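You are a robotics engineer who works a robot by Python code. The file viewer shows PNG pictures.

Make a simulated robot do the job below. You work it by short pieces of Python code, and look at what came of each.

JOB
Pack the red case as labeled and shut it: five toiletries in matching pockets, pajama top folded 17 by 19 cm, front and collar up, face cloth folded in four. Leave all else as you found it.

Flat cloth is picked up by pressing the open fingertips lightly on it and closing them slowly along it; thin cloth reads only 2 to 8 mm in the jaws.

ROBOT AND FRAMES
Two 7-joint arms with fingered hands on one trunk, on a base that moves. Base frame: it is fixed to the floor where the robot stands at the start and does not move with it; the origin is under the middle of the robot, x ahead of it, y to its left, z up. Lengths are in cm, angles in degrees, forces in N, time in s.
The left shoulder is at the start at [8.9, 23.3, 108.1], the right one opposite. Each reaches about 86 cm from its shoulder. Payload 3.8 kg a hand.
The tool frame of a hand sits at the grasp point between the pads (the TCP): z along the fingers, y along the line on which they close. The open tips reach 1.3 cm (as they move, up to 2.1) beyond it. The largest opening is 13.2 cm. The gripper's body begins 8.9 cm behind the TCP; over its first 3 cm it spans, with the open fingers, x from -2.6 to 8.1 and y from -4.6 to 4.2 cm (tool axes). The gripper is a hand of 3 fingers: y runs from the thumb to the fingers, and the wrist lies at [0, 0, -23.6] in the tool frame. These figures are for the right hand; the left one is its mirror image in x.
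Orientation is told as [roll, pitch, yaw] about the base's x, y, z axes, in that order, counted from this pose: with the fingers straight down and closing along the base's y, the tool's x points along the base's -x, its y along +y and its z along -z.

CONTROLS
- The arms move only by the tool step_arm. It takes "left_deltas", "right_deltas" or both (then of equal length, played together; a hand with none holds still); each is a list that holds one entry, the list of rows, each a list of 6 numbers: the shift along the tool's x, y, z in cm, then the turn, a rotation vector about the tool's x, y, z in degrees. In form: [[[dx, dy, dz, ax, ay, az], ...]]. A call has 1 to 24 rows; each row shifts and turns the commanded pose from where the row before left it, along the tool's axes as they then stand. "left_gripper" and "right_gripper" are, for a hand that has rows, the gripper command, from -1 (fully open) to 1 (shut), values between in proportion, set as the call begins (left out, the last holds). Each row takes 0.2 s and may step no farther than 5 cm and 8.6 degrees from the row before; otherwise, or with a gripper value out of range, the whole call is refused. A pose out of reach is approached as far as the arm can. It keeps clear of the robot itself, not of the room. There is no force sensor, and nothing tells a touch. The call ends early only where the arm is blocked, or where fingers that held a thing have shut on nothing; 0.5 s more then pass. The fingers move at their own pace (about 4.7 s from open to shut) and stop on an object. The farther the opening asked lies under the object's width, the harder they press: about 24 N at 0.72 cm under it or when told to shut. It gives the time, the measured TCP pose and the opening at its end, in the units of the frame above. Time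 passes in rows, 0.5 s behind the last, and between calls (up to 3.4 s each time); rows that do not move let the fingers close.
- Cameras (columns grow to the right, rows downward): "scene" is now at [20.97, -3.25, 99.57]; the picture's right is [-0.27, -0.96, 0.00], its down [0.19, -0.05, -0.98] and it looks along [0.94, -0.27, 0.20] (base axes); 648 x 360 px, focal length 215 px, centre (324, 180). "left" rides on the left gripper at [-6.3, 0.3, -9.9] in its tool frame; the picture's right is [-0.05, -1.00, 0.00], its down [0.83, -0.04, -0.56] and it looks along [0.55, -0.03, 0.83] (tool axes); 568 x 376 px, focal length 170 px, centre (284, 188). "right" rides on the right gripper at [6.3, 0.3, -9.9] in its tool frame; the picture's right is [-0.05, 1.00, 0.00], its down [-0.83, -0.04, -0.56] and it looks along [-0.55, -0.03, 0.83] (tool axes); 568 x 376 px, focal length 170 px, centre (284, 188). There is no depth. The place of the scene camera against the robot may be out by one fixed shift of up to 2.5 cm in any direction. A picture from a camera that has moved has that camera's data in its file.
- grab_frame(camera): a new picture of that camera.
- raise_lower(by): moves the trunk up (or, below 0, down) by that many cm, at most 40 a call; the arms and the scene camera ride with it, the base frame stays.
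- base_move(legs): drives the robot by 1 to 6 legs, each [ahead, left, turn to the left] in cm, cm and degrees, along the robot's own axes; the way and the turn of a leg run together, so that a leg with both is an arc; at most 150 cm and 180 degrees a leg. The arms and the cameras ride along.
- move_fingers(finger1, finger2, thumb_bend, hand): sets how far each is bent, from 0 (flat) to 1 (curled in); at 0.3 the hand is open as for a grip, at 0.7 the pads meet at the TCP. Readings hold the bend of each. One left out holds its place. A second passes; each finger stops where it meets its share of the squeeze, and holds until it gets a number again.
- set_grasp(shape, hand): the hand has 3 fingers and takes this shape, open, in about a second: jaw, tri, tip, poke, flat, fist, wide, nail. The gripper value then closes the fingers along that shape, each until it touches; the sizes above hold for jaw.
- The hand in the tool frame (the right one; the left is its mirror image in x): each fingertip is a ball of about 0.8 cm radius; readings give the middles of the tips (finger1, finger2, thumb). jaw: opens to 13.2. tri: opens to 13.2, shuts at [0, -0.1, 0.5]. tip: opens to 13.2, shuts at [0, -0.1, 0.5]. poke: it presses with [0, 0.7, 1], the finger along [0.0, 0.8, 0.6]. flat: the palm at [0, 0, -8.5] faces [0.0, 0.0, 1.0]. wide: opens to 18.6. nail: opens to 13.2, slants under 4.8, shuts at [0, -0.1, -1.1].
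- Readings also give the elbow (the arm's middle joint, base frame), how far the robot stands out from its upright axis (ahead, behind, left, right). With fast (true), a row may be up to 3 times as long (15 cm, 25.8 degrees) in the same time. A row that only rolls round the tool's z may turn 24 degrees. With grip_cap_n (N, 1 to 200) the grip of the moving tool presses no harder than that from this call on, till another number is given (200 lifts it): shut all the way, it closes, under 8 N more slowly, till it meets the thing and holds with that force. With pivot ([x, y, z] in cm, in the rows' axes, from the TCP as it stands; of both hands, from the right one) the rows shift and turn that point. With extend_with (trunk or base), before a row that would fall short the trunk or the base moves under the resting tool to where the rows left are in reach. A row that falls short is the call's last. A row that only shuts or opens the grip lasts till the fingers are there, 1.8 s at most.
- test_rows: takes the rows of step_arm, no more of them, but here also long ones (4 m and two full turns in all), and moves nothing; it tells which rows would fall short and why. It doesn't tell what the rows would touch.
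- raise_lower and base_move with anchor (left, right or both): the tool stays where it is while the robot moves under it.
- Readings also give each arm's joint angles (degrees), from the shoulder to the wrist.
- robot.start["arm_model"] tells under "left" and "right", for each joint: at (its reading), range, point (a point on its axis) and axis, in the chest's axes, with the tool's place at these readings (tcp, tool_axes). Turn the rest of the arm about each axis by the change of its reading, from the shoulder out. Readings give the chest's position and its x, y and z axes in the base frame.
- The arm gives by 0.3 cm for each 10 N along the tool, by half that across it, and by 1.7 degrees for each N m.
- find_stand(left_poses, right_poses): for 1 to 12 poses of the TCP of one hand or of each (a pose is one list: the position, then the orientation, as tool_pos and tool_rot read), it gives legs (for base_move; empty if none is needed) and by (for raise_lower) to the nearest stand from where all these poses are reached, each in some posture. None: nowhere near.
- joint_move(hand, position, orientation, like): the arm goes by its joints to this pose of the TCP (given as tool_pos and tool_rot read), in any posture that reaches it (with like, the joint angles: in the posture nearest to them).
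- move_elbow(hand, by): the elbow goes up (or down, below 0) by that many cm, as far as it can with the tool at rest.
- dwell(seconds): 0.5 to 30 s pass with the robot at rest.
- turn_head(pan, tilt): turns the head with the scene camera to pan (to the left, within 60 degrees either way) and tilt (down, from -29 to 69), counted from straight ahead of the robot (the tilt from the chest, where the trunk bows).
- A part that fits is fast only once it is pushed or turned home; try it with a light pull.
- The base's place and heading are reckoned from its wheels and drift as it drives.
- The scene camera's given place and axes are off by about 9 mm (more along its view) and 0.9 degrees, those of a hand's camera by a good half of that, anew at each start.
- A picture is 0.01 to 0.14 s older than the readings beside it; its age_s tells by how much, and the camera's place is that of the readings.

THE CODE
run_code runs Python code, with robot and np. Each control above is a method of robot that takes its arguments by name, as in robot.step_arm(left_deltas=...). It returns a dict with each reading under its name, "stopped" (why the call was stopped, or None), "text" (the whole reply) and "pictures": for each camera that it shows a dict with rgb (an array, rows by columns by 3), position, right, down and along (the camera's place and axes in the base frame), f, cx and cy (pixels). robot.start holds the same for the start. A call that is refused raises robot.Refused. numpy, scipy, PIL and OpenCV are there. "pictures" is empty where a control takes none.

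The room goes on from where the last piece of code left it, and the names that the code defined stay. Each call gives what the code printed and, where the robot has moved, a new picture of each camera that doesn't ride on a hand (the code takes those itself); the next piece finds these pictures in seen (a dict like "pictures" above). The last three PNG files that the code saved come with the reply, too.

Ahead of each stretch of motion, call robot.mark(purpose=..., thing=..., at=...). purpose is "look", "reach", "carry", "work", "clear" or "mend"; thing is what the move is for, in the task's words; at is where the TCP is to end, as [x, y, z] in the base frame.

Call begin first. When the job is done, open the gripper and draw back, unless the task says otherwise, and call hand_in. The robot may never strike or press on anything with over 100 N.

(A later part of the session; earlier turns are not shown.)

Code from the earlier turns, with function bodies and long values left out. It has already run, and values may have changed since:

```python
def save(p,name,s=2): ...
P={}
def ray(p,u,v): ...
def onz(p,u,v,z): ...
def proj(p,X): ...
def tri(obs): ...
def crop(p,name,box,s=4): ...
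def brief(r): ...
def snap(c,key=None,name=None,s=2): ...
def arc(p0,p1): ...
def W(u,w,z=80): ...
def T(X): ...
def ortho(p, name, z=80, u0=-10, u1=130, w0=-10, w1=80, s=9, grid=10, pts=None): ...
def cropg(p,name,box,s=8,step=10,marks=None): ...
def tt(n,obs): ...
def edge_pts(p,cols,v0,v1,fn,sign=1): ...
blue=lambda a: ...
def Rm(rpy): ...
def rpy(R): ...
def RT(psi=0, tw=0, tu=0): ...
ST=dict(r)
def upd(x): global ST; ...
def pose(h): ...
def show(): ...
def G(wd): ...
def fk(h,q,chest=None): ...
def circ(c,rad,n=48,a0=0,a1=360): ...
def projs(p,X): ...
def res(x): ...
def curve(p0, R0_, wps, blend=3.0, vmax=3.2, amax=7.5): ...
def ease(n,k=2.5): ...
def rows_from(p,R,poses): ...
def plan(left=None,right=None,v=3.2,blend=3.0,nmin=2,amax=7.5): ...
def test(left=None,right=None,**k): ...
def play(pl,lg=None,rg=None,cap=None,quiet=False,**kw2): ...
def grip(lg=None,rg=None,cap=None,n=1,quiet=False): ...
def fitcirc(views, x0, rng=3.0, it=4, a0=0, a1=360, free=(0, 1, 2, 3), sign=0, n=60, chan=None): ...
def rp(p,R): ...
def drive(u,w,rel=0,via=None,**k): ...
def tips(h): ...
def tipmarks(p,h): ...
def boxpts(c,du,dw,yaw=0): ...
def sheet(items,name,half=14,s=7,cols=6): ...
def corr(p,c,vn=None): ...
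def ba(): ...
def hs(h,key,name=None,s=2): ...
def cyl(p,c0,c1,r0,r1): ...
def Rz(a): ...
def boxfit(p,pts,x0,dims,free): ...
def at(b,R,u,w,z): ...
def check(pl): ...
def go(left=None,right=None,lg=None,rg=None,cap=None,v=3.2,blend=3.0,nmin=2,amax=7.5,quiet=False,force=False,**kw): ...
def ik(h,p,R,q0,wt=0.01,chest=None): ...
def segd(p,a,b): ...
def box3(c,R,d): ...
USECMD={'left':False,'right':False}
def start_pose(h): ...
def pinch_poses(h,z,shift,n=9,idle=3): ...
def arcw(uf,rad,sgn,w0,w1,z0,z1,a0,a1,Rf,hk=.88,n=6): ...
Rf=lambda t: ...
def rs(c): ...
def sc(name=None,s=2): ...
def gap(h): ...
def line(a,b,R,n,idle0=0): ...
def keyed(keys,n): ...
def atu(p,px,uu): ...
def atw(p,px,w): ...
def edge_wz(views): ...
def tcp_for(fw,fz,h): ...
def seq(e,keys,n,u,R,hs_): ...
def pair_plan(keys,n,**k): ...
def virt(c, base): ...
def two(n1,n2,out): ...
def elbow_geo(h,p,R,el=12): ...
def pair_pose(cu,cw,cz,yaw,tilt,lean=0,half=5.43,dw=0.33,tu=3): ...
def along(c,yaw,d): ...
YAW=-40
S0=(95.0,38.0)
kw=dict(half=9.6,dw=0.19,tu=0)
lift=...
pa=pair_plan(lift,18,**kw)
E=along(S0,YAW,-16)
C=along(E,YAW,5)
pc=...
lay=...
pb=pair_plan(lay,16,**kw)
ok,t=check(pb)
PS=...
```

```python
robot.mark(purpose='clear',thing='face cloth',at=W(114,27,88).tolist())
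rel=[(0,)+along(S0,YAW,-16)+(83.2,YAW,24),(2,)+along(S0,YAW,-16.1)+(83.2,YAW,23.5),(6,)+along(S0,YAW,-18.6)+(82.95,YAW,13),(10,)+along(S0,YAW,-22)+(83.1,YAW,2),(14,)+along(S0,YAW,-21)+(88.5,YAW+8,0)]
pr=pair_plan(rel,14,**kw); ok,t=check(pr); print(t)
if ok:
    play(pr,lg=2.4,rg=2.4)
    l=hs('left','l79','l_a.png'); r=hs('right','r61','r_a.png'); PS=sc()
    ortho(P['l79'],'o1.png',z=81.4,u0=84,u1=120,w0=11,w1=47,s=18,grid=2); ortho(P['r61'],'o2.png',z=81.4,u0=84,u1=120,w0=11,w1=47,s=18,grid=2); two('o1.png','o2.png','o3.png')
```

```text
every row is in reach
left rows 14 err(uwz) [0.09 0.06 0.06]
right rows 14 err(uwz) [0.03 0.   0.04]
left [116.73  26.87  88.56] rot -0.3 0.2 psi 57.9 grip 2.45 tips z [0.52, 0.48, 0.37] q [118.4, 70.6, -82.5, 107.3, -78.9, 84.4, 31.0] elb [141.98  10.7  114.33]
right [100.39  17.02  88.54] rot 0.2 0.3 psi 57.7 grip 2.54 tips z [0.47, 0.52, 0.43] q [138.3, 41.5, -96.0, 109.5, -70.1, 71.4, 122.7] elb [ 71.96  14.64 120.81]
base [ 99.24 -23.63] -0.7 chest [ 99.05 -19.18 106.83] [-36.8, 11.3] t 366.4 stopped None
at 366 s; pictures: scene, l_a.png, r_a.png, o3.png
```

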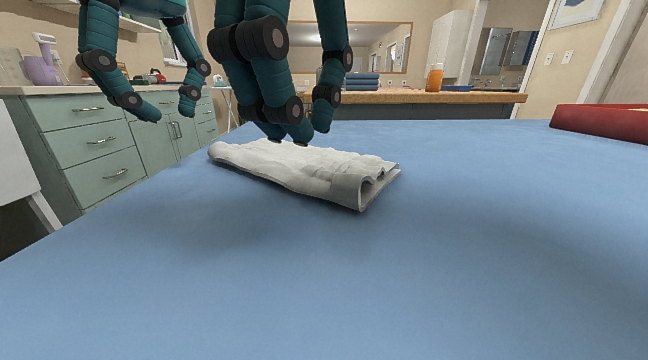

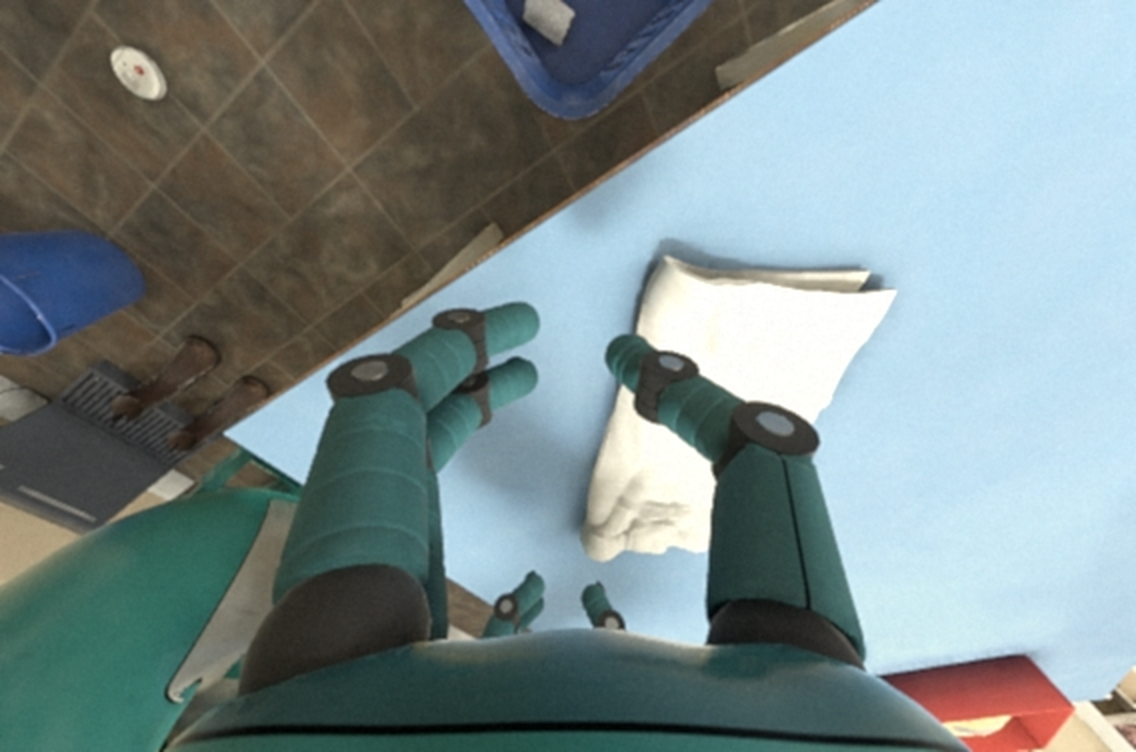

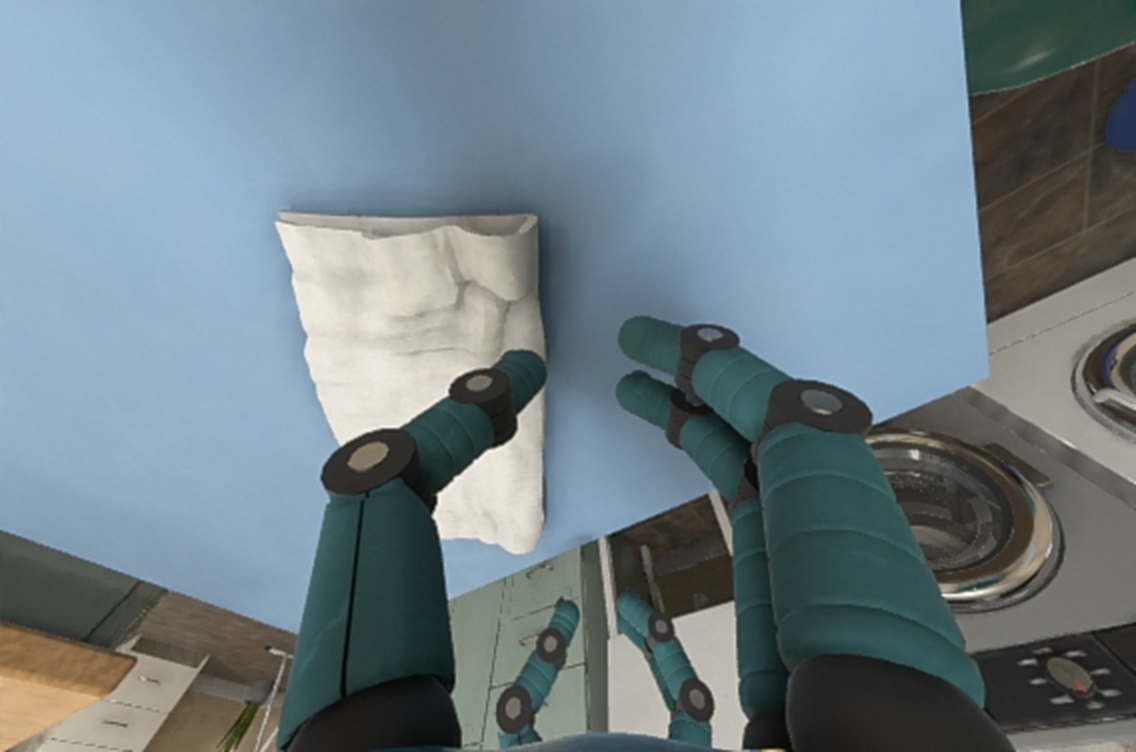

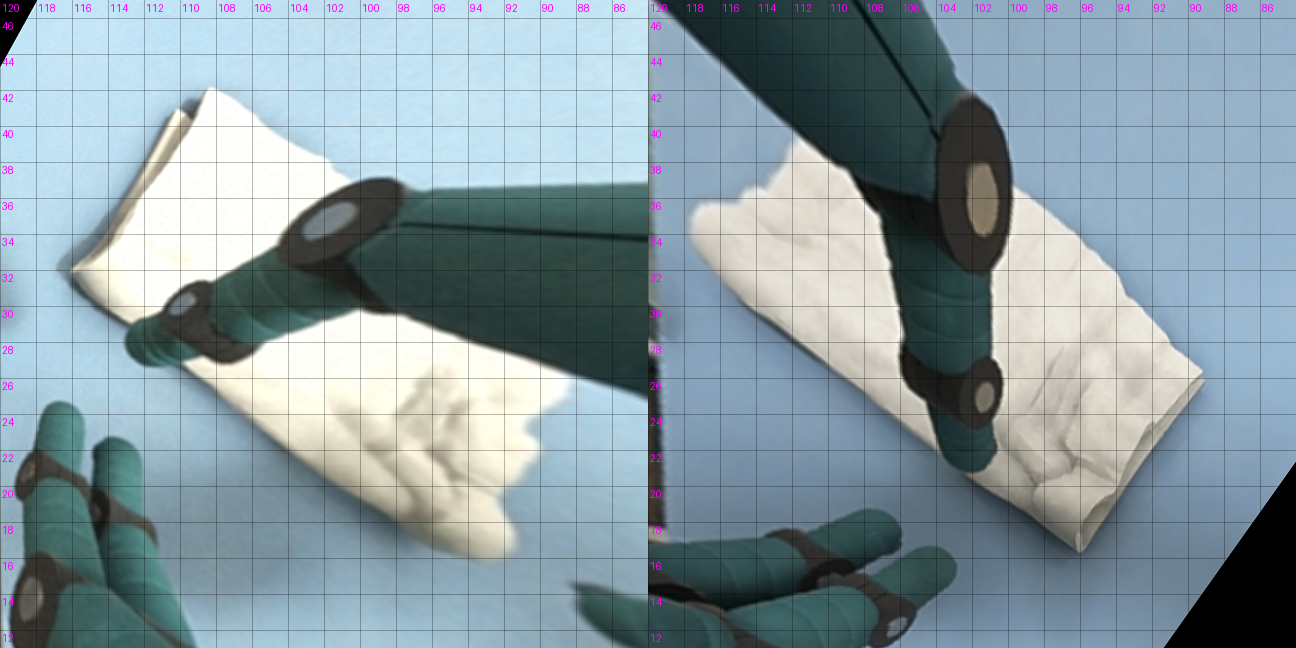

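```python
robot.mark(purpose='reach',thing='face cloth',at=W(104.8,25.6,81.9).tolist())
keys=[(0,108.56,21.95,88.55,-32,0,0,9.6,0.19,0),(2,108.2,22.4,88.7,-26,0,0,9.4,0.19,0.3),(9,105.3,26.2,88.6,17,0,0,6.8,0.2,3),(15,103,28.7,86.9,51,-1.5,0,4.3,0.25,5),(17,102.75,28.9,86.3,54,-2,0,4.05,0.25,5)]
pl=pair_plan(keys,17); ok,t=check(pl); print(t)
if ok:
    play(pl,lg=5.2,rg=5.2)
    l=hs('left','l80','l_a.png'); r=hs('right','r62','r_a.png'); PS=sc()
    ortho(P['l80'],'o1.png',z=81.4,u0=84,u1=120,w0=11,w1=47,s=18,grid=2); ortho(P['r62'],'o2.png',z=81.4,u0=84,u1=120,w0=11,w1=47,s=18,grid=2); two('o1.png','o2.png','o3.png')
```

```text
every row is in reach
left rows 17 err(uwz) [ 0.    0.01 -0.08]
right rows 17 err(uwz) [-0.01 -0.03  0.04]
left [105.13  25.38  86.22] rot 2.0 5.0 psi 144.3 grip 5.08 tips z [0.56, 0.49, 0.36] q [122.6, 56.4, -87.9, 107.7, -81.6, 74.3, 131.8] elb [134.99  14.77 114.71]
right [100.36  32.39  86.34] rot 2.0 -4.4 psi 144.2 grip 5.18 tips z [0.47, 0.46, 0.39] q [124.2, 31.6, -87.5, 67.1, -72.5, 85.2, 5.6] elb [ 75.61  17.22 112.59]
base [ 99.25 -23.63] -0.7 chest [ 99.09 -19.22 106.93] [-36.8, 11.3] t 370.3 stopped None
at 370 s; pictures: scene, l_a.png, r_a.png, o3.png
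```

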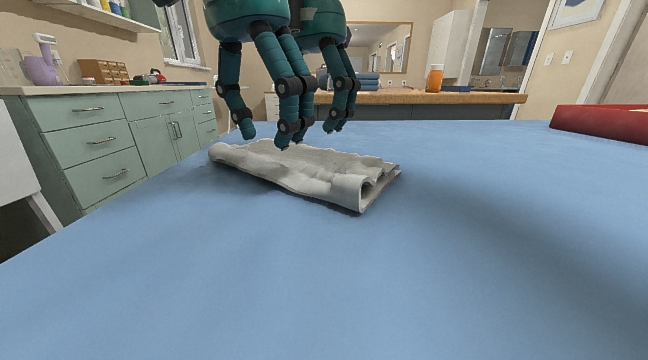

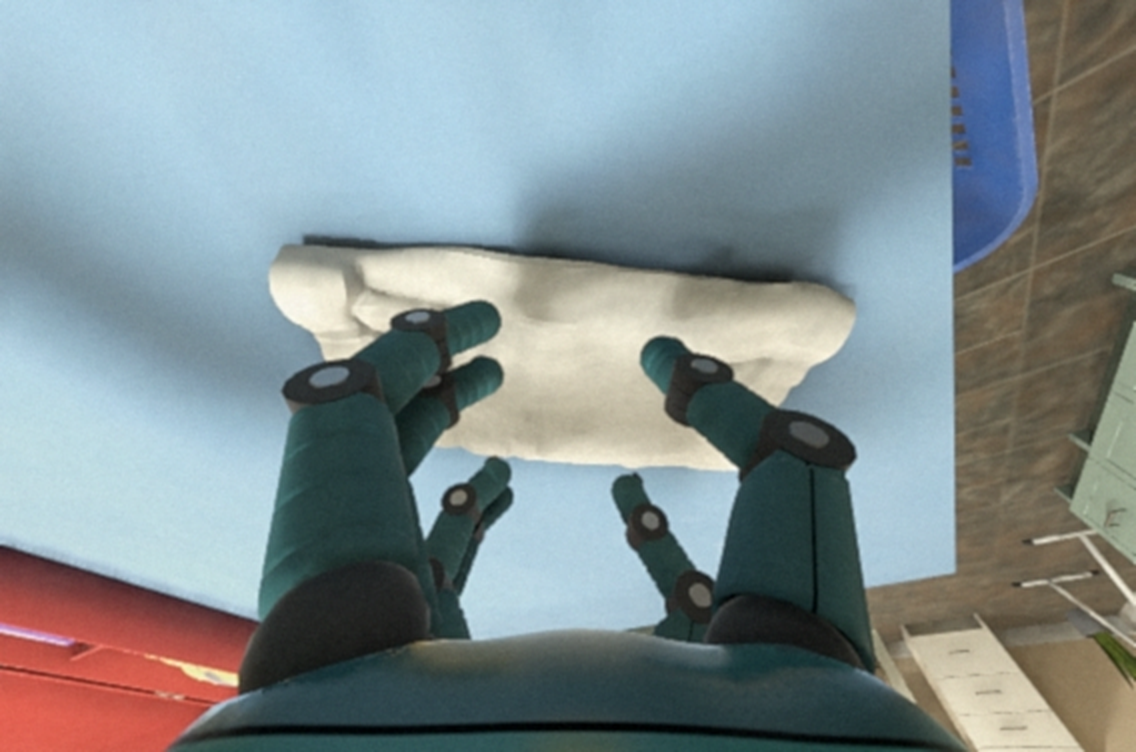

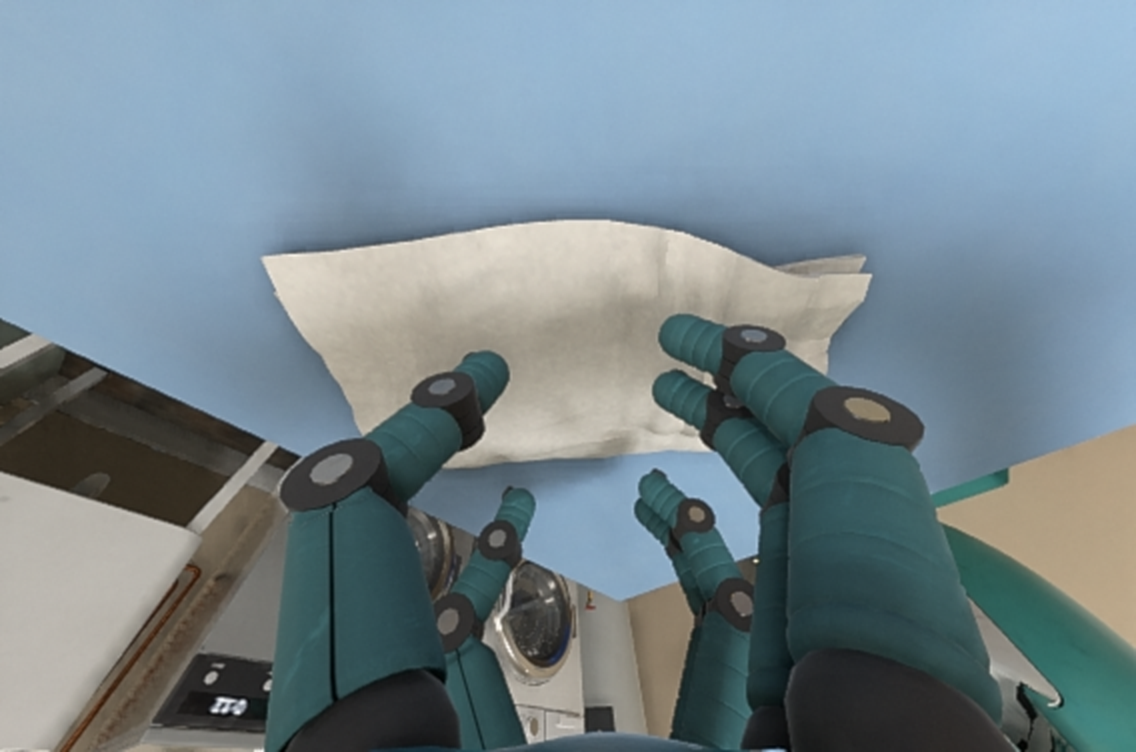

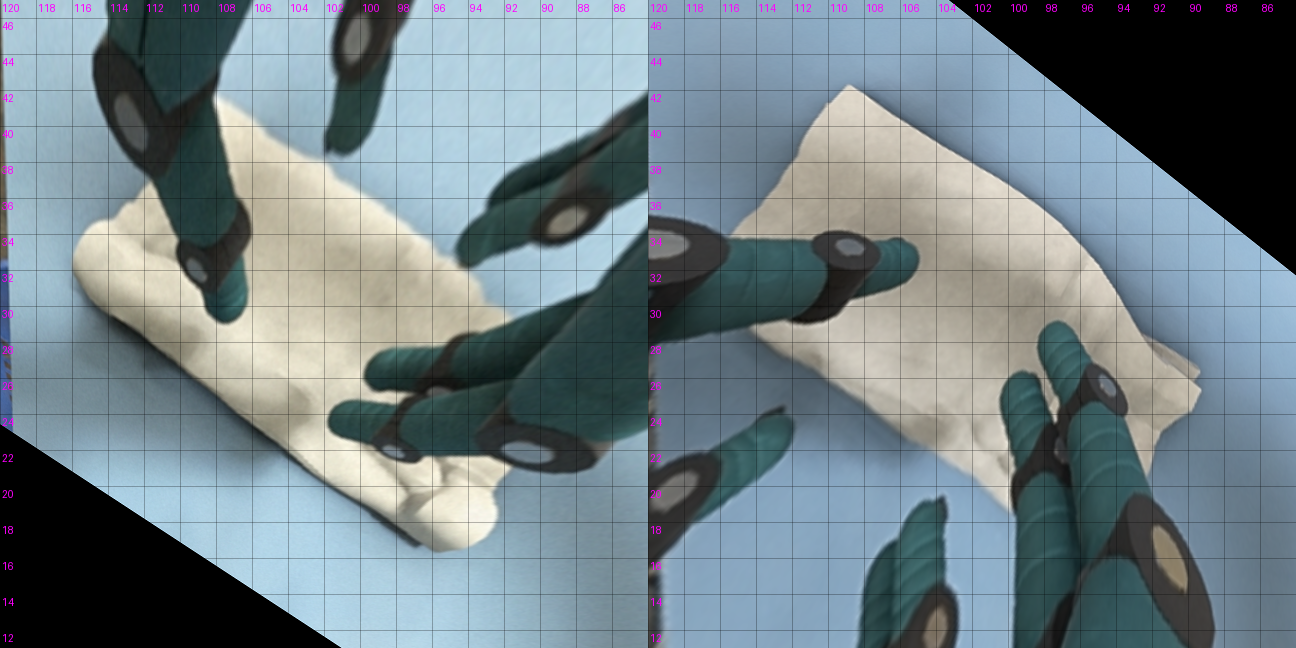

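```python
a=np.radians(54); es=np.array([np.sin(a),np.cos(a)]); et=np.array([np.cos(a),-np.sin(a)]); C0=np.array([102.75,28.9])
def st(X): x=T(X); return np.round([(x[:2]-C0)@es,(x[:2]-C0)@et,x[2]],2)
L_,R_=P['l80'],P['r62']
print('TCP',st(pose('left')[0]),st(pose('right')[0]))
print('L crease ends',st(tri([(L_,141,123),(P['l79'],298,278)])[0]),st(onz(L_,142,123,81.6)),st(onz(L_,135,142,83)),'|',st(onz(P['l79'],332,128,81.8)),st(onz(L_,428,157,83)),st(onz(L_,410,142,81.8)))
print('L crease mid',st(onz(L_,285,130,81.3)),st(onz(L_,240,124,81.3)),st(onz(L_,330,135,81.3)),'open edge',st(onz(L_,290,232,81.6)))
print('L open corners',st(onz(P['l79'],435,136,81.0)),st(onz(P['l79'],448,145,82.0)))
print('R top corners',st(onz(R_,131,129,82)),st(onz(R_,436,138,81.9)),'bottom',st(onz(R_,137,146,81)),st(onz(R_,432,128,81)),st(onz(R_,390,133,81)))
print('R mid edge',st(onz(R_,290,110,81.4)),st(onz(R_,240,114,81.4)),st(onz(R_,340,116,81.4)),'crease',st(onz(R_,290,228,82)))
print('R tri',st(tri([(R_,436,138),(P['r61'],138,111)])[0]),st(tri([(R_,432,128),(P['r61'],139,106)])[0]), 'crease end',st(onz(P['r61'],268,108,81.5)))
cropg(R_,'c1.png',(120,95,450,175),4)
```

```text
TCP [-0.14  4.25 86.22] [ 0.12 -4.23 86.34]
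L crease ends [-12.03   5.68  82.97] [-12.88   6.12  81.6 ] [-13.02   4.98  83.  ] | [12.63  5.52 81.8 ] [11.44  5.5  83.  ] [10.24  6.2  81.8 ]
L crease mid [-0.49  6.29 81.3 ] [-4.4   6.53 81.3 ] [ 3.49  6.13 81.3 ] open edge [ 1.02 -7.46 81.6 ]
L open corners [12.98 -5.76 81.  ] [12.47 -6.74 82.  ]
R top corners [12.28 -7.41 82.  ] [-12.58  -5.21  81.9 ] bottom [13.52 -5.62 81.  ] [-12.61  -5.75  81.  ] [-9.02 -5.51 81.  ]
R mid edge [-0.19 -7.99 81.4 ] [ 3.75 -7.91 81.4 ] [-4.2  -7.32 81.4 ] crease [ 0.18  5.65 82.  ]
R tri [-12.52  -5.31  82.04] [-12.74  -5.81  80.99] crease end [-12.9    6.19  81.5 ]
at 370 s; pictures: c1.png
```

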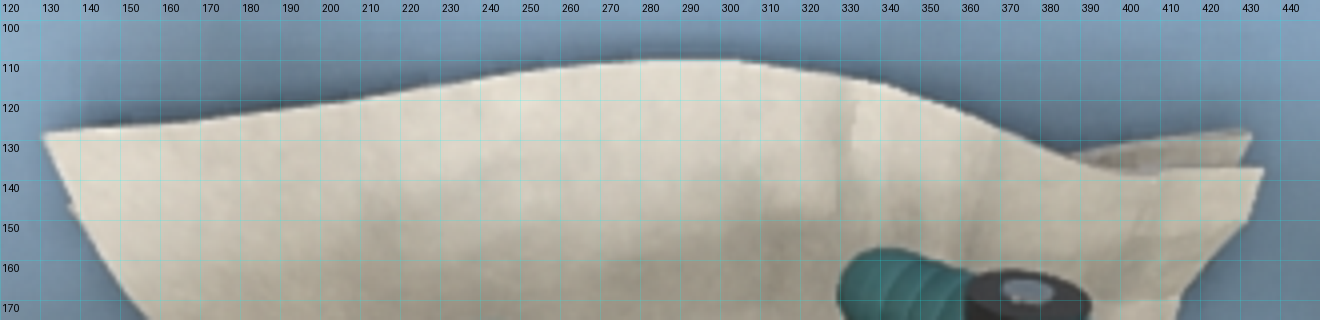

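```python
Y=Rz(54)
cl=C0+es*(-0.08)+et*4.3; cr=C0+es*0.0+et*(-3.8)
RL=Y@RT(90,tw=-2.3,tu=-5); RR=Y@RT(90,tw=-2.3,tu=5)
go(left=[(W(cl[0],cl[1],81.85),RL)],right=[(W(cr[0],cr[1],81.85),RR)],v=1.5)
USECMD['left']=USECMD['right']=True
robot.mark(purpose='work',thing='face cloth',at=W(cl[0],cl[1],81.85).tolist())
play({'left':pinch_poses('left',81.85,0,n=9,idle=2),'right':pinch_poses('right',81.85,0,n=9,idle=2)},lg=0,rg=0,cap=20)
print(gap('left'),gap('right'),ST['left_fingertips'],ST['right_fingertips'])
l=hs('left','l81','l_a.png'); r=hs('right','r63','r_a.png'); PS=sc('s_a.png')
```

```text
left rows 6 err(uwz) [-0.06  0.02  0.43]
right rows 6 err(uwz) [0.1  0.06 0.55]
left [105.16  25.39  82.28] rot 1.9 5.0 psi 143.9 grip 5.18 tips z [0.56, 0.49, 0.41] q [118.7, 54.9, -89.7, 107.4, -86.1, 71.2, 132.3] elb [134.73  15.36 112.6 ]
right [100.62  32.04  82.4 ] rot 1.7 -5.3 psi 144.0 grip 5.18 tips z [0.47, 0.46, 0.41] q [120.5, 30.6, -88.4, 67.5, -74.3, 81.5, 5.9] elb [ 75.55  17.43 110.29]
base [ 99.25 -23.62] -0.7 chest [ 99.07 -19.33 106.97] [-36.8, 11.3] t 372.0 stopped None
left rows 11 err(uwz) [-0.11  0.02  0.43]
right rows 11 err(uwz) [ 0.18 -0.03  0.59]
left [105.11  25.39  82.28] rot 1.9 5.1 psi 143.7 grip 0.78 tips z [0.39, 0.43, 0.37] q [118.7, 54.9, -89.6, 107.4, -86.1, 71.2, 132.1] elb [134.71  15.36 112.5 ]
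right [100.7   31.95  82.44] rot 1.9 -5.5 psi 144.0 grip 0.56 tips z [0.58, 0.52, 0.4] q [120.5, 30.4, -88.4, 67.2, -74.1, 81.8, 5.8] elb [ 75.76  17.37 110.3 ]
base [ 99.25 -23.63] -0.7 chest [ 99.09 -19.33 106.95] [-36.8, 11.3] t 377.1 stopped None
[2.45 2.11] [2.24 2.08] [[-1.19, 0.81, 0.39], [1.18, 0.47, 0.43], [-0.07, -1.64, 0.37]] [[1.24, 0.6, 0.58], [-1.16, 0.44, 0.52], [0.04, -1.64, 0.4]]
at 377 s; pictures: scene, l_a.png, r_a.png, s_a.png
```

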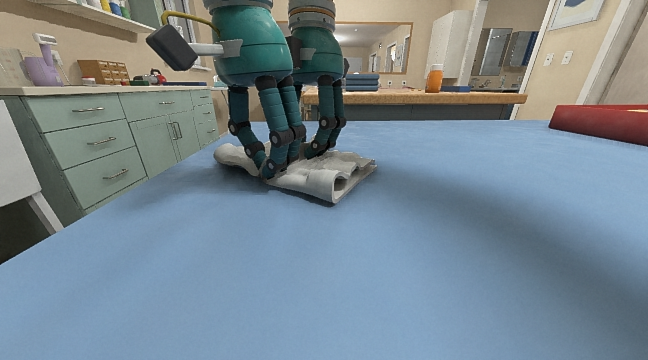

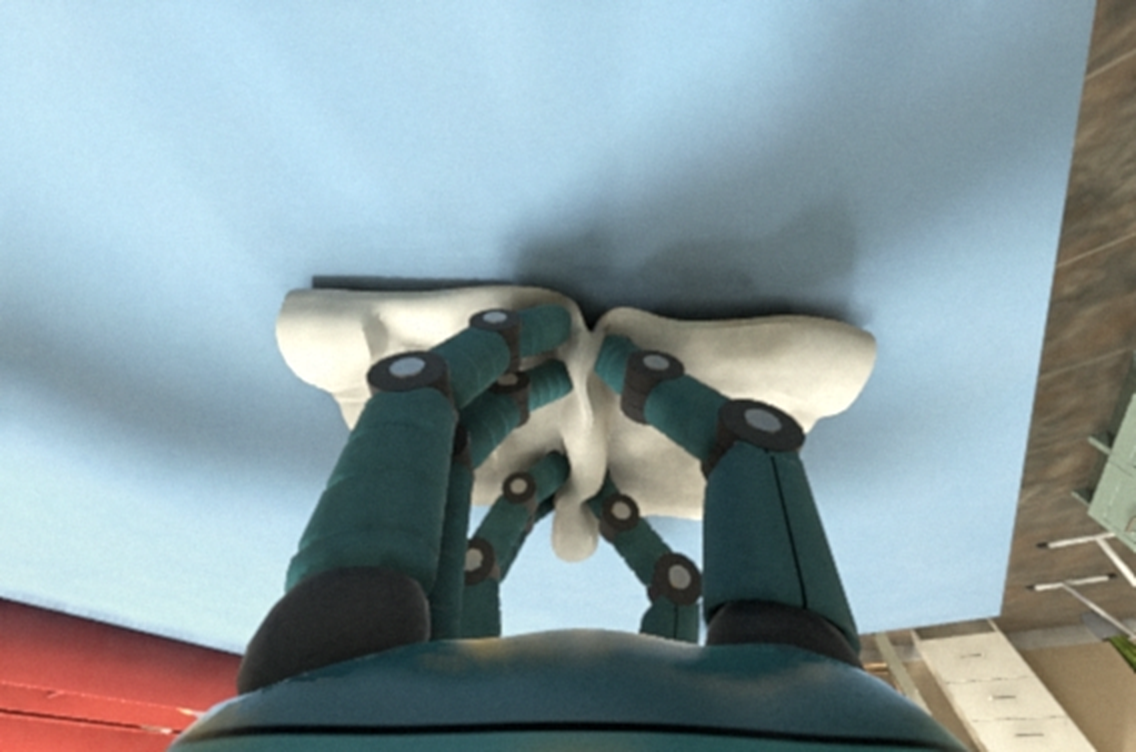

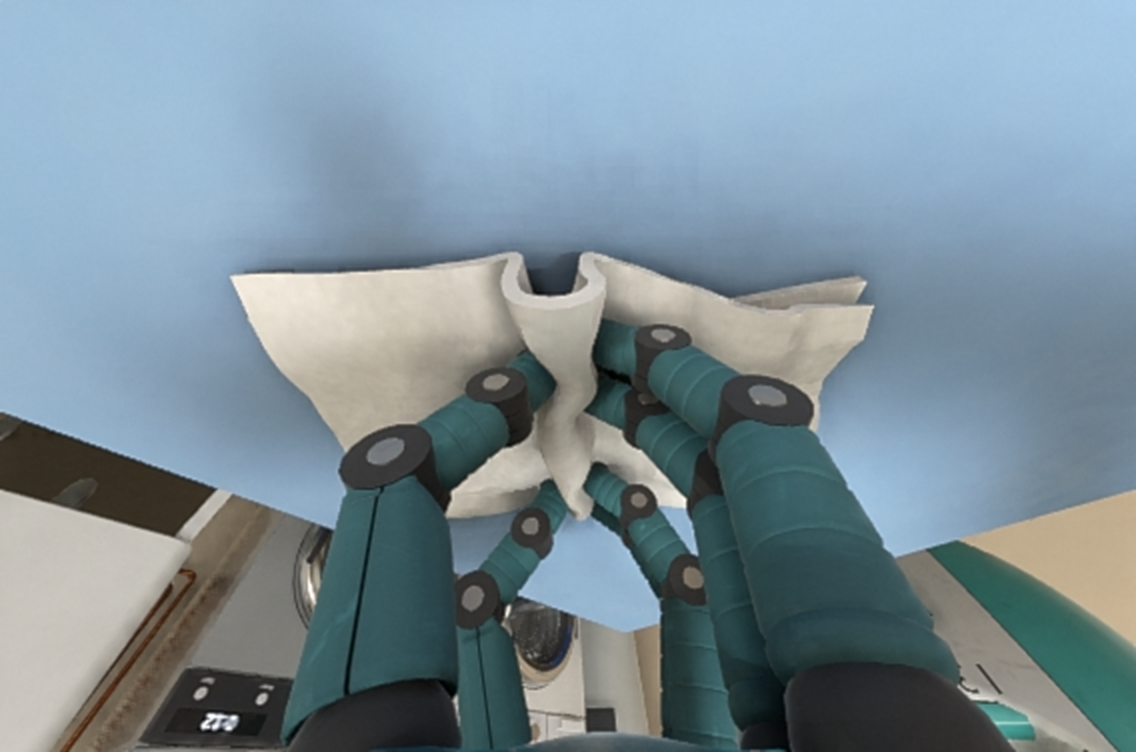

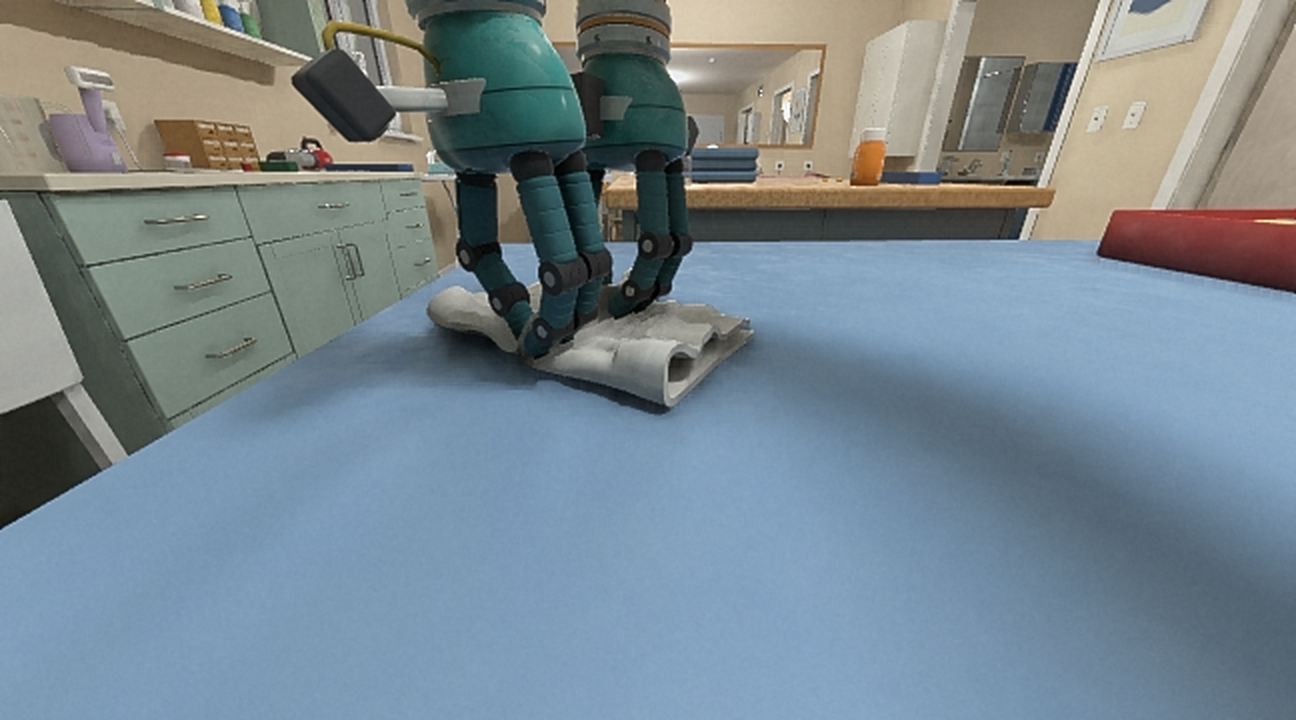

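```python
L_,R_=P['l81'],P['r63']
print('pinch s: L',st(pose('left')[0]+pose('left')[1]@np.array([0,-0.5,0.4])),'R',st(pose('right')[0]+pose('right')[1]@np.array([0,-0.55,0.4])))
print('R top',st(onz(R_,115,138,82)),st(onz(R_,437,153,82)),'bottom',st(onz(R_,433,139,81)),'loop',st(onz(R_,276,150,84)))
print('L ends',st(onz(L_,145,145,81.6)),st(onz(L_,138,163,83)),st(onz(L_,439,172,83)))
cn=(T(pose('left')[0])+T(pose('right')[0]))/2; print(cn)
B2=(64,-27,-30)
cs=[virt(c,B2) for c in [(31,22,101,0,0),(27.5,17.5,94,0,0),(27.5,23,89,0,-5),(27.5,28,84.3,0,-10),(27.5,31,86,0,0)]]
print(np.round(cs,1))
kw2=dict(half=4.05,dw=0.0,tu=5)
keys=[(0,cn[0],cn[1],82.3,54,-2.3),(4,cn[0],cn[1],93,54,0),(8,)+cs[0],(12,)+cs[1],(16,)+cs[2],(20,)+cs[3],(24,)+cs[4]]
print(check(pair_plan(keys,24,**kw2)))
```

```text
pinch s: L [ 0.33  4.18 81.87] R [ 0.66 -3.63 82.02]
R top [10.01 -7.63 82.  ] [-9.24 -5.47 82.  ] bottom [-9.44 -5.96 81.  ] loop [ 0.84 -7.31 84.  ]
L ends [-9.92  6.14 81.6 ] [-9.68  5.55 83.  ] [ 9.2   6.22 83.  ]
[102.9   28.67  82.36]
[[ 94.5  35.2 101.   29.3   0. ]
 [ 89.2  33.   94.   29.3   0. ]
 [ 91.9  37.8  89.   29.3  -5. ]
 [ 94.3  42.2  84.3  29.3 -10. ]
 [ 95.8  44.8  86.   29.3   0. ]]
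(False, 'right hand would fall short: row 19, 20, 21 (row 19: the arm is stretched; short by 1.7 cm and 1.0 degrees; no clear posture reaches the last pose from here; it does with the base 10.0 cm ahead and 0.0 to the left; it does with the tool turned by [-29.0, -8.0, -3.0] degrees about the base axes; with extend_with the robot looks for a place from which the rows are in reach)')
at 377 s; pictures: scene
```

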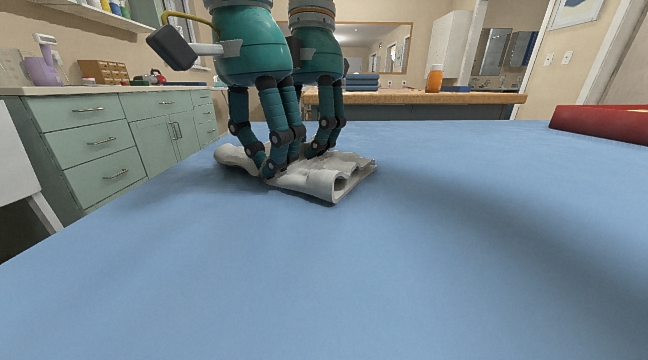

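```python
B2=(62,-25,-36)
tgt=[(26,24,100,-90,12),(21.2,24,93,-90,14),(26,24,89,-90,18),(31.5,24,84.3,-90,22),(34,24,86,-90,8)]
cs=[virt(c,B2) for c in tgt]; print(np.round(cs,1))
# keep the pair's true spacing: nominal offset between the arms' readings
def pair2(cu,cw,cz,yaw,tilt,half=3.8,off=(-0.3,-0.2),tu=5):
    a=np.radians(yaw); d=np.array([np.cos(a),-np.sin(a)])*half+np.array(off); Y=Rz(yaw)
    return {'left':(W(cu+d[0],cw+d[1],cz),Y@RT(90,tw=tilt,tu=-tu)),'right':(W(cu-d[0],cw-d[1],cz),Y@RT(90,tw=tilt,tu=tu))}
def pair_plan2(keys,n,**k):
    ps=[pair2(*x,**k) for x in keyed(keys,n)]; return {h:[p[h] for p in ps] for h in ['left','right']}
# arms' relative offset from the fingertips seen by the other hand's camera
for hcam,hoth,key in [('left','right','l80'),('right','left','r62')]:
    print(hcam, proj(P[key],P['r62' if hcam=='left' else 'l80']['tcp']+P['r62' if hcam=='left' else 'l80']['R']@np.array([0,-3.45,0.4])))
print([T(pair2(cn[0],cn[1],82,54,0,off=(-0.05,-0.3))[h][0]) for h in ['left','right']])
keys=[(0,cn[0],cn[1],82.3,54,-2.3),(3,cn[0],cn[1],93,54,0),(10,)+cs[0],(14,)+cs[1],(17,)+cs[2],(21,)+cs[3],(24,)+cs[4]]
print(check(pair_plan2(keys,24,off=(-0.05,-0.3))))
```

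```text
[[ 98.2  37.2 100.  -54.7  12. ]
 [ 94.3  39.9  93.  -54.7  14. ]
 [ 98.2  37.2  89.  -54.7  18. ]
 [102.7  34.   84.3 -54.7  22. ]
 [104.7  32.5  86.  -54.7   8. ]]
left [315.88 247.31]
right [261.34 249.54]
[array([105.08,  25.29,  82.  ]), array([100.72,  32.04,  82.  ])]
(True, 'every row is in reach')
at 377 s; pictures: scene
```

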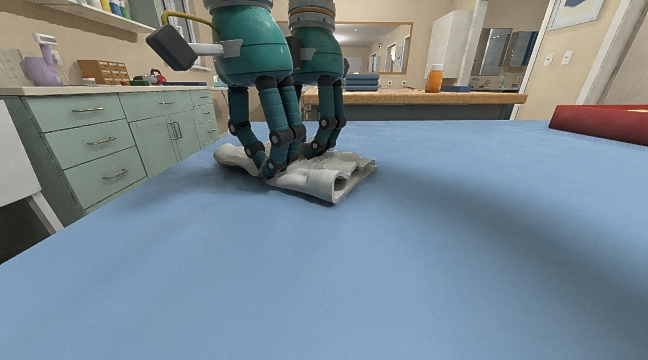

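```python
robot.mark(purpose='carry',thing='face cloth',at=W(31.5,28,84.3).tolist())
keys=[(0,cn[0],cn[1],81.85,54,-2.3),(2,cn[0],cn[1],83.6,54,-2),(7,cn[0],cn[1],91.5,52,0),(10,102.4,29.6,95,40,2),(16,100.3,33.5,98.5,-8,7),(22,98.4,36.9,99.9,-51,11.6),(24,)+cs[0]]
OFF=(-0.1,-0.3)
pl=pair_plan2(keys,24,off=OFF); ok,t=check(pl); print(t)
if ok:
    play(pl,cap=20)
    USECMD['left']=USECMD['right']=False
    print(gap('left'),gap('right'))
    l=hs('left','l82','l_a.png'); r=hs('right','r64','r_a.png'); PS=sc('s_a.png')
```

```text
every row is in reach
Traceback (most recent call last):
  File "code139", line 6, in <module>
    play(pl,cap=20)
    ~~~~^^^^^^^^^^^
  File "code12", line 55, in play
    x=upd(robot.step_arm(**kw,**kw2))
          ~~~~~~~~~~~~~~^^^^^^^^^^^^
Refused: row 14 steps farther than a row can; nothing moved
at 377 s; pictures: scene
```

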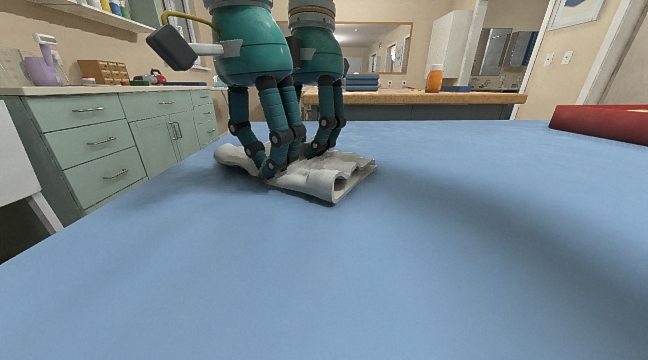

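```python
keys=[(0,cn[0],cn[1],81.85,54,-2.3),(2,cn[0],cn[1],83.8,54,-2),(6,cn[0],cn[1],91,51,0),(9,102.4,29.6,95,39,2),(15,100.6,33,98,-1,6.5),(21,98.7,36.4,99.7,-43,11),(24,)+cs[0]]
pl=pair_plan2(keys,24,off=OFF); ok,t=check(pl); print(t)
rw=np.array(rows_from(*start_pose('left'),pl['left'])); print(np.linalg.norm(rw[:,3:],axis=1).round(1))
if ok and np.linalg.norm(rw[:,3:],axis=1).max()<8.4:
    play(pl,cap=20)
    USECMD['left']=USECMD['right']=False
    print(gap('left'),gap('right'))
    l=hs('left','l82','l_a.png'); r=hs('right','r64','r_a.png'); PS=sc('s_a.png')
```

```text
every row is in reach
[0.1 0.2 0.4 0.8 1.1 1.3 2.7 4.4 5.  5.4 6.3 6.9 7.2 7.3 7.  7.2 7.6 7.7
 7.4 6.6 5.5 4.6 3.9 3.2]
left rows 24 err(uwz) [-0.05 -0.01 -0.09]
right rows 24 err(uwz) [-0.06  0.06 -0.02]
left [100.24  39.96  99.91] rot -11.7 5.1 psi 34.6 grip 0.59 tips z [0.31, 0.34, 0.29] q [127.9, 38.1, -72.6, 54.8, -75.4, 92.0, -6.9] elb [124.55  17.07 115.9 ]
right [96.03 34.42 99.98] rot -11.9 -5.0 psi 35.8 grip 0.47 tips z [0.41, 0.43, 0.4] q [144.8, 39.2, -98.2, 75.9, -70.8, 86.3, 117.0] elb [ 73.9   13.42 123.79]
base [ 99.25 -23.63] -0.7 chest [ 99.08 -19.17 106.74] [-36.8, 11.3] t 382.3 stopped None
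[1.91 1.58] [2.19 2.05]
at 384 s; pictures: scene, l_a.png, r_a.png, s_a.png
```

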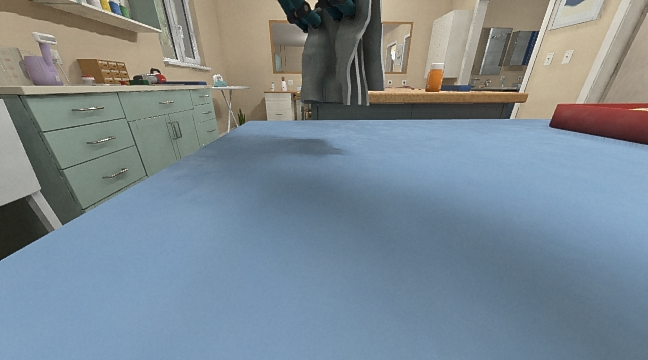

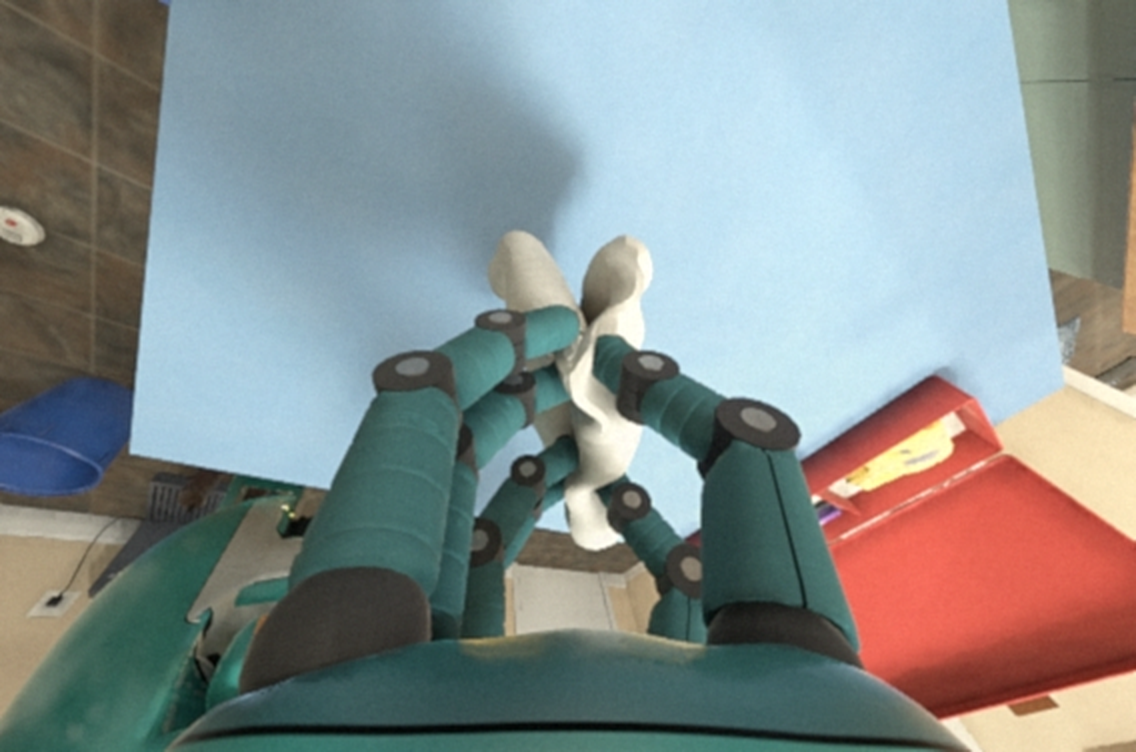

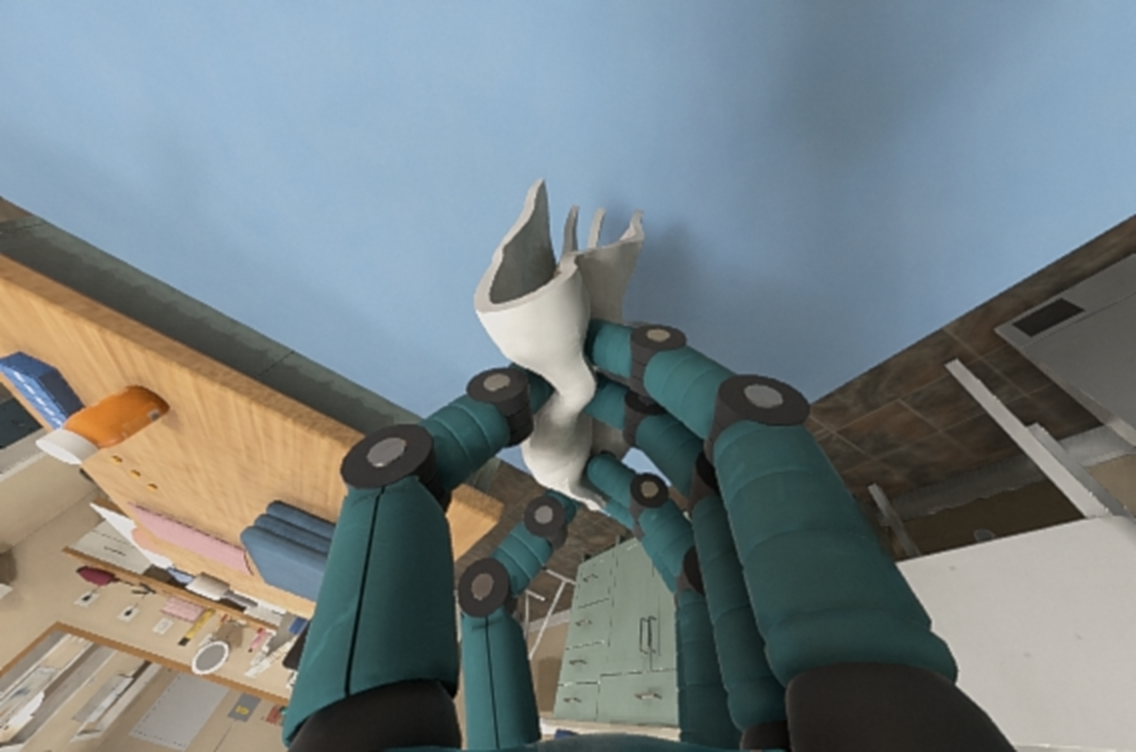

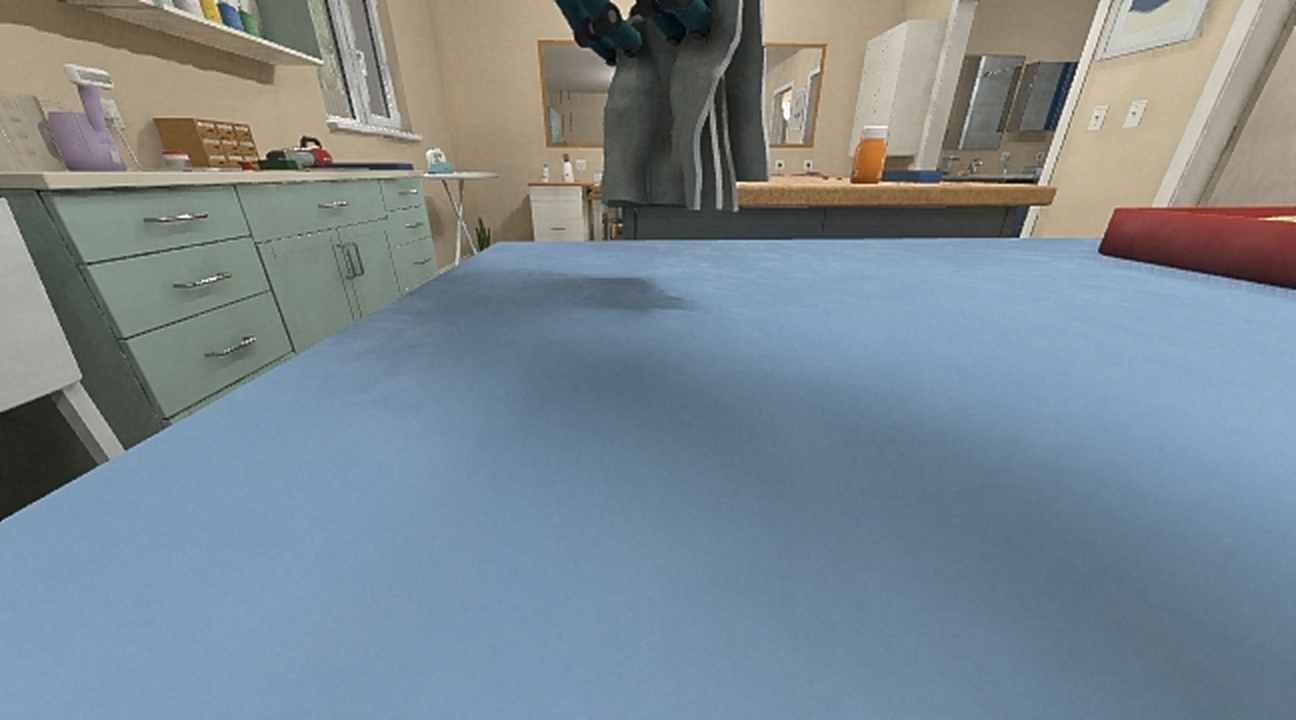

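```python
PS0=PS
tt('lead outer corner',[(P['r64'],321,105),(PS,346,104)])
tt('trail outer corner',[(P['r64'],271,90),(PS,384,90)])
tt('inner corner',[(P['r64'],287,103),(PS,368,105)])
x=drive(62,-25.5,-36)
print(gap('left'),gap('right'))
l=hs('left','l83','l_a.png'); r=hs('right','r65','r_a.png'); PS=sc()
ortho(P['l83'],'o1.png',z=81.1,u0=4,u1=44,w0=2,w1=42,s=16,grid=2); ortho(P['r65'],'o2.png',z=81.1,u0=4,u1=44,w0=2,w1=42,s=16,grid=2); two('o1.png','o2.png','o3.png')
```

```text
lead outer corner [95.7  31.53 88.47] [0.8, 0.6]
trail outer corner [90.43 32.84 90.34] [0.7, 0.5]
inner corner [92.34 33.56 88.26] [0.4, 0.3]
left [26.24 26.99 99.94] rot -11.7 5.0 psi -0.8 grip 0.59 tips z [0.31, 0.34, 0.29] q [127.9, 38.2, -72.6, 55.0, -75.4, 92.0, -6.7] elb [ 59.21  22.5  115.89]
right [ 26.05  20.04 100.  ] rot -11.9 -5.0 psi 0.4 grip 0.5 tips z [0.41, 0.43, 0.4] q [144.8, 39.2, -98.1, 75.9, -70.8, 86.3, 116.9] elb [ 20.14  -9.95 123.8 ]
base [ 62.16 -24.9 ] -36.2 chest [ 59.63 -21.81 106.75] [-36.8, 11.3] t 387.6 stopped None
[1.91 1.58] [2.19 2.05]
at 389 s; pictures: scene, l_a.png, r_a.png, o3.png
```

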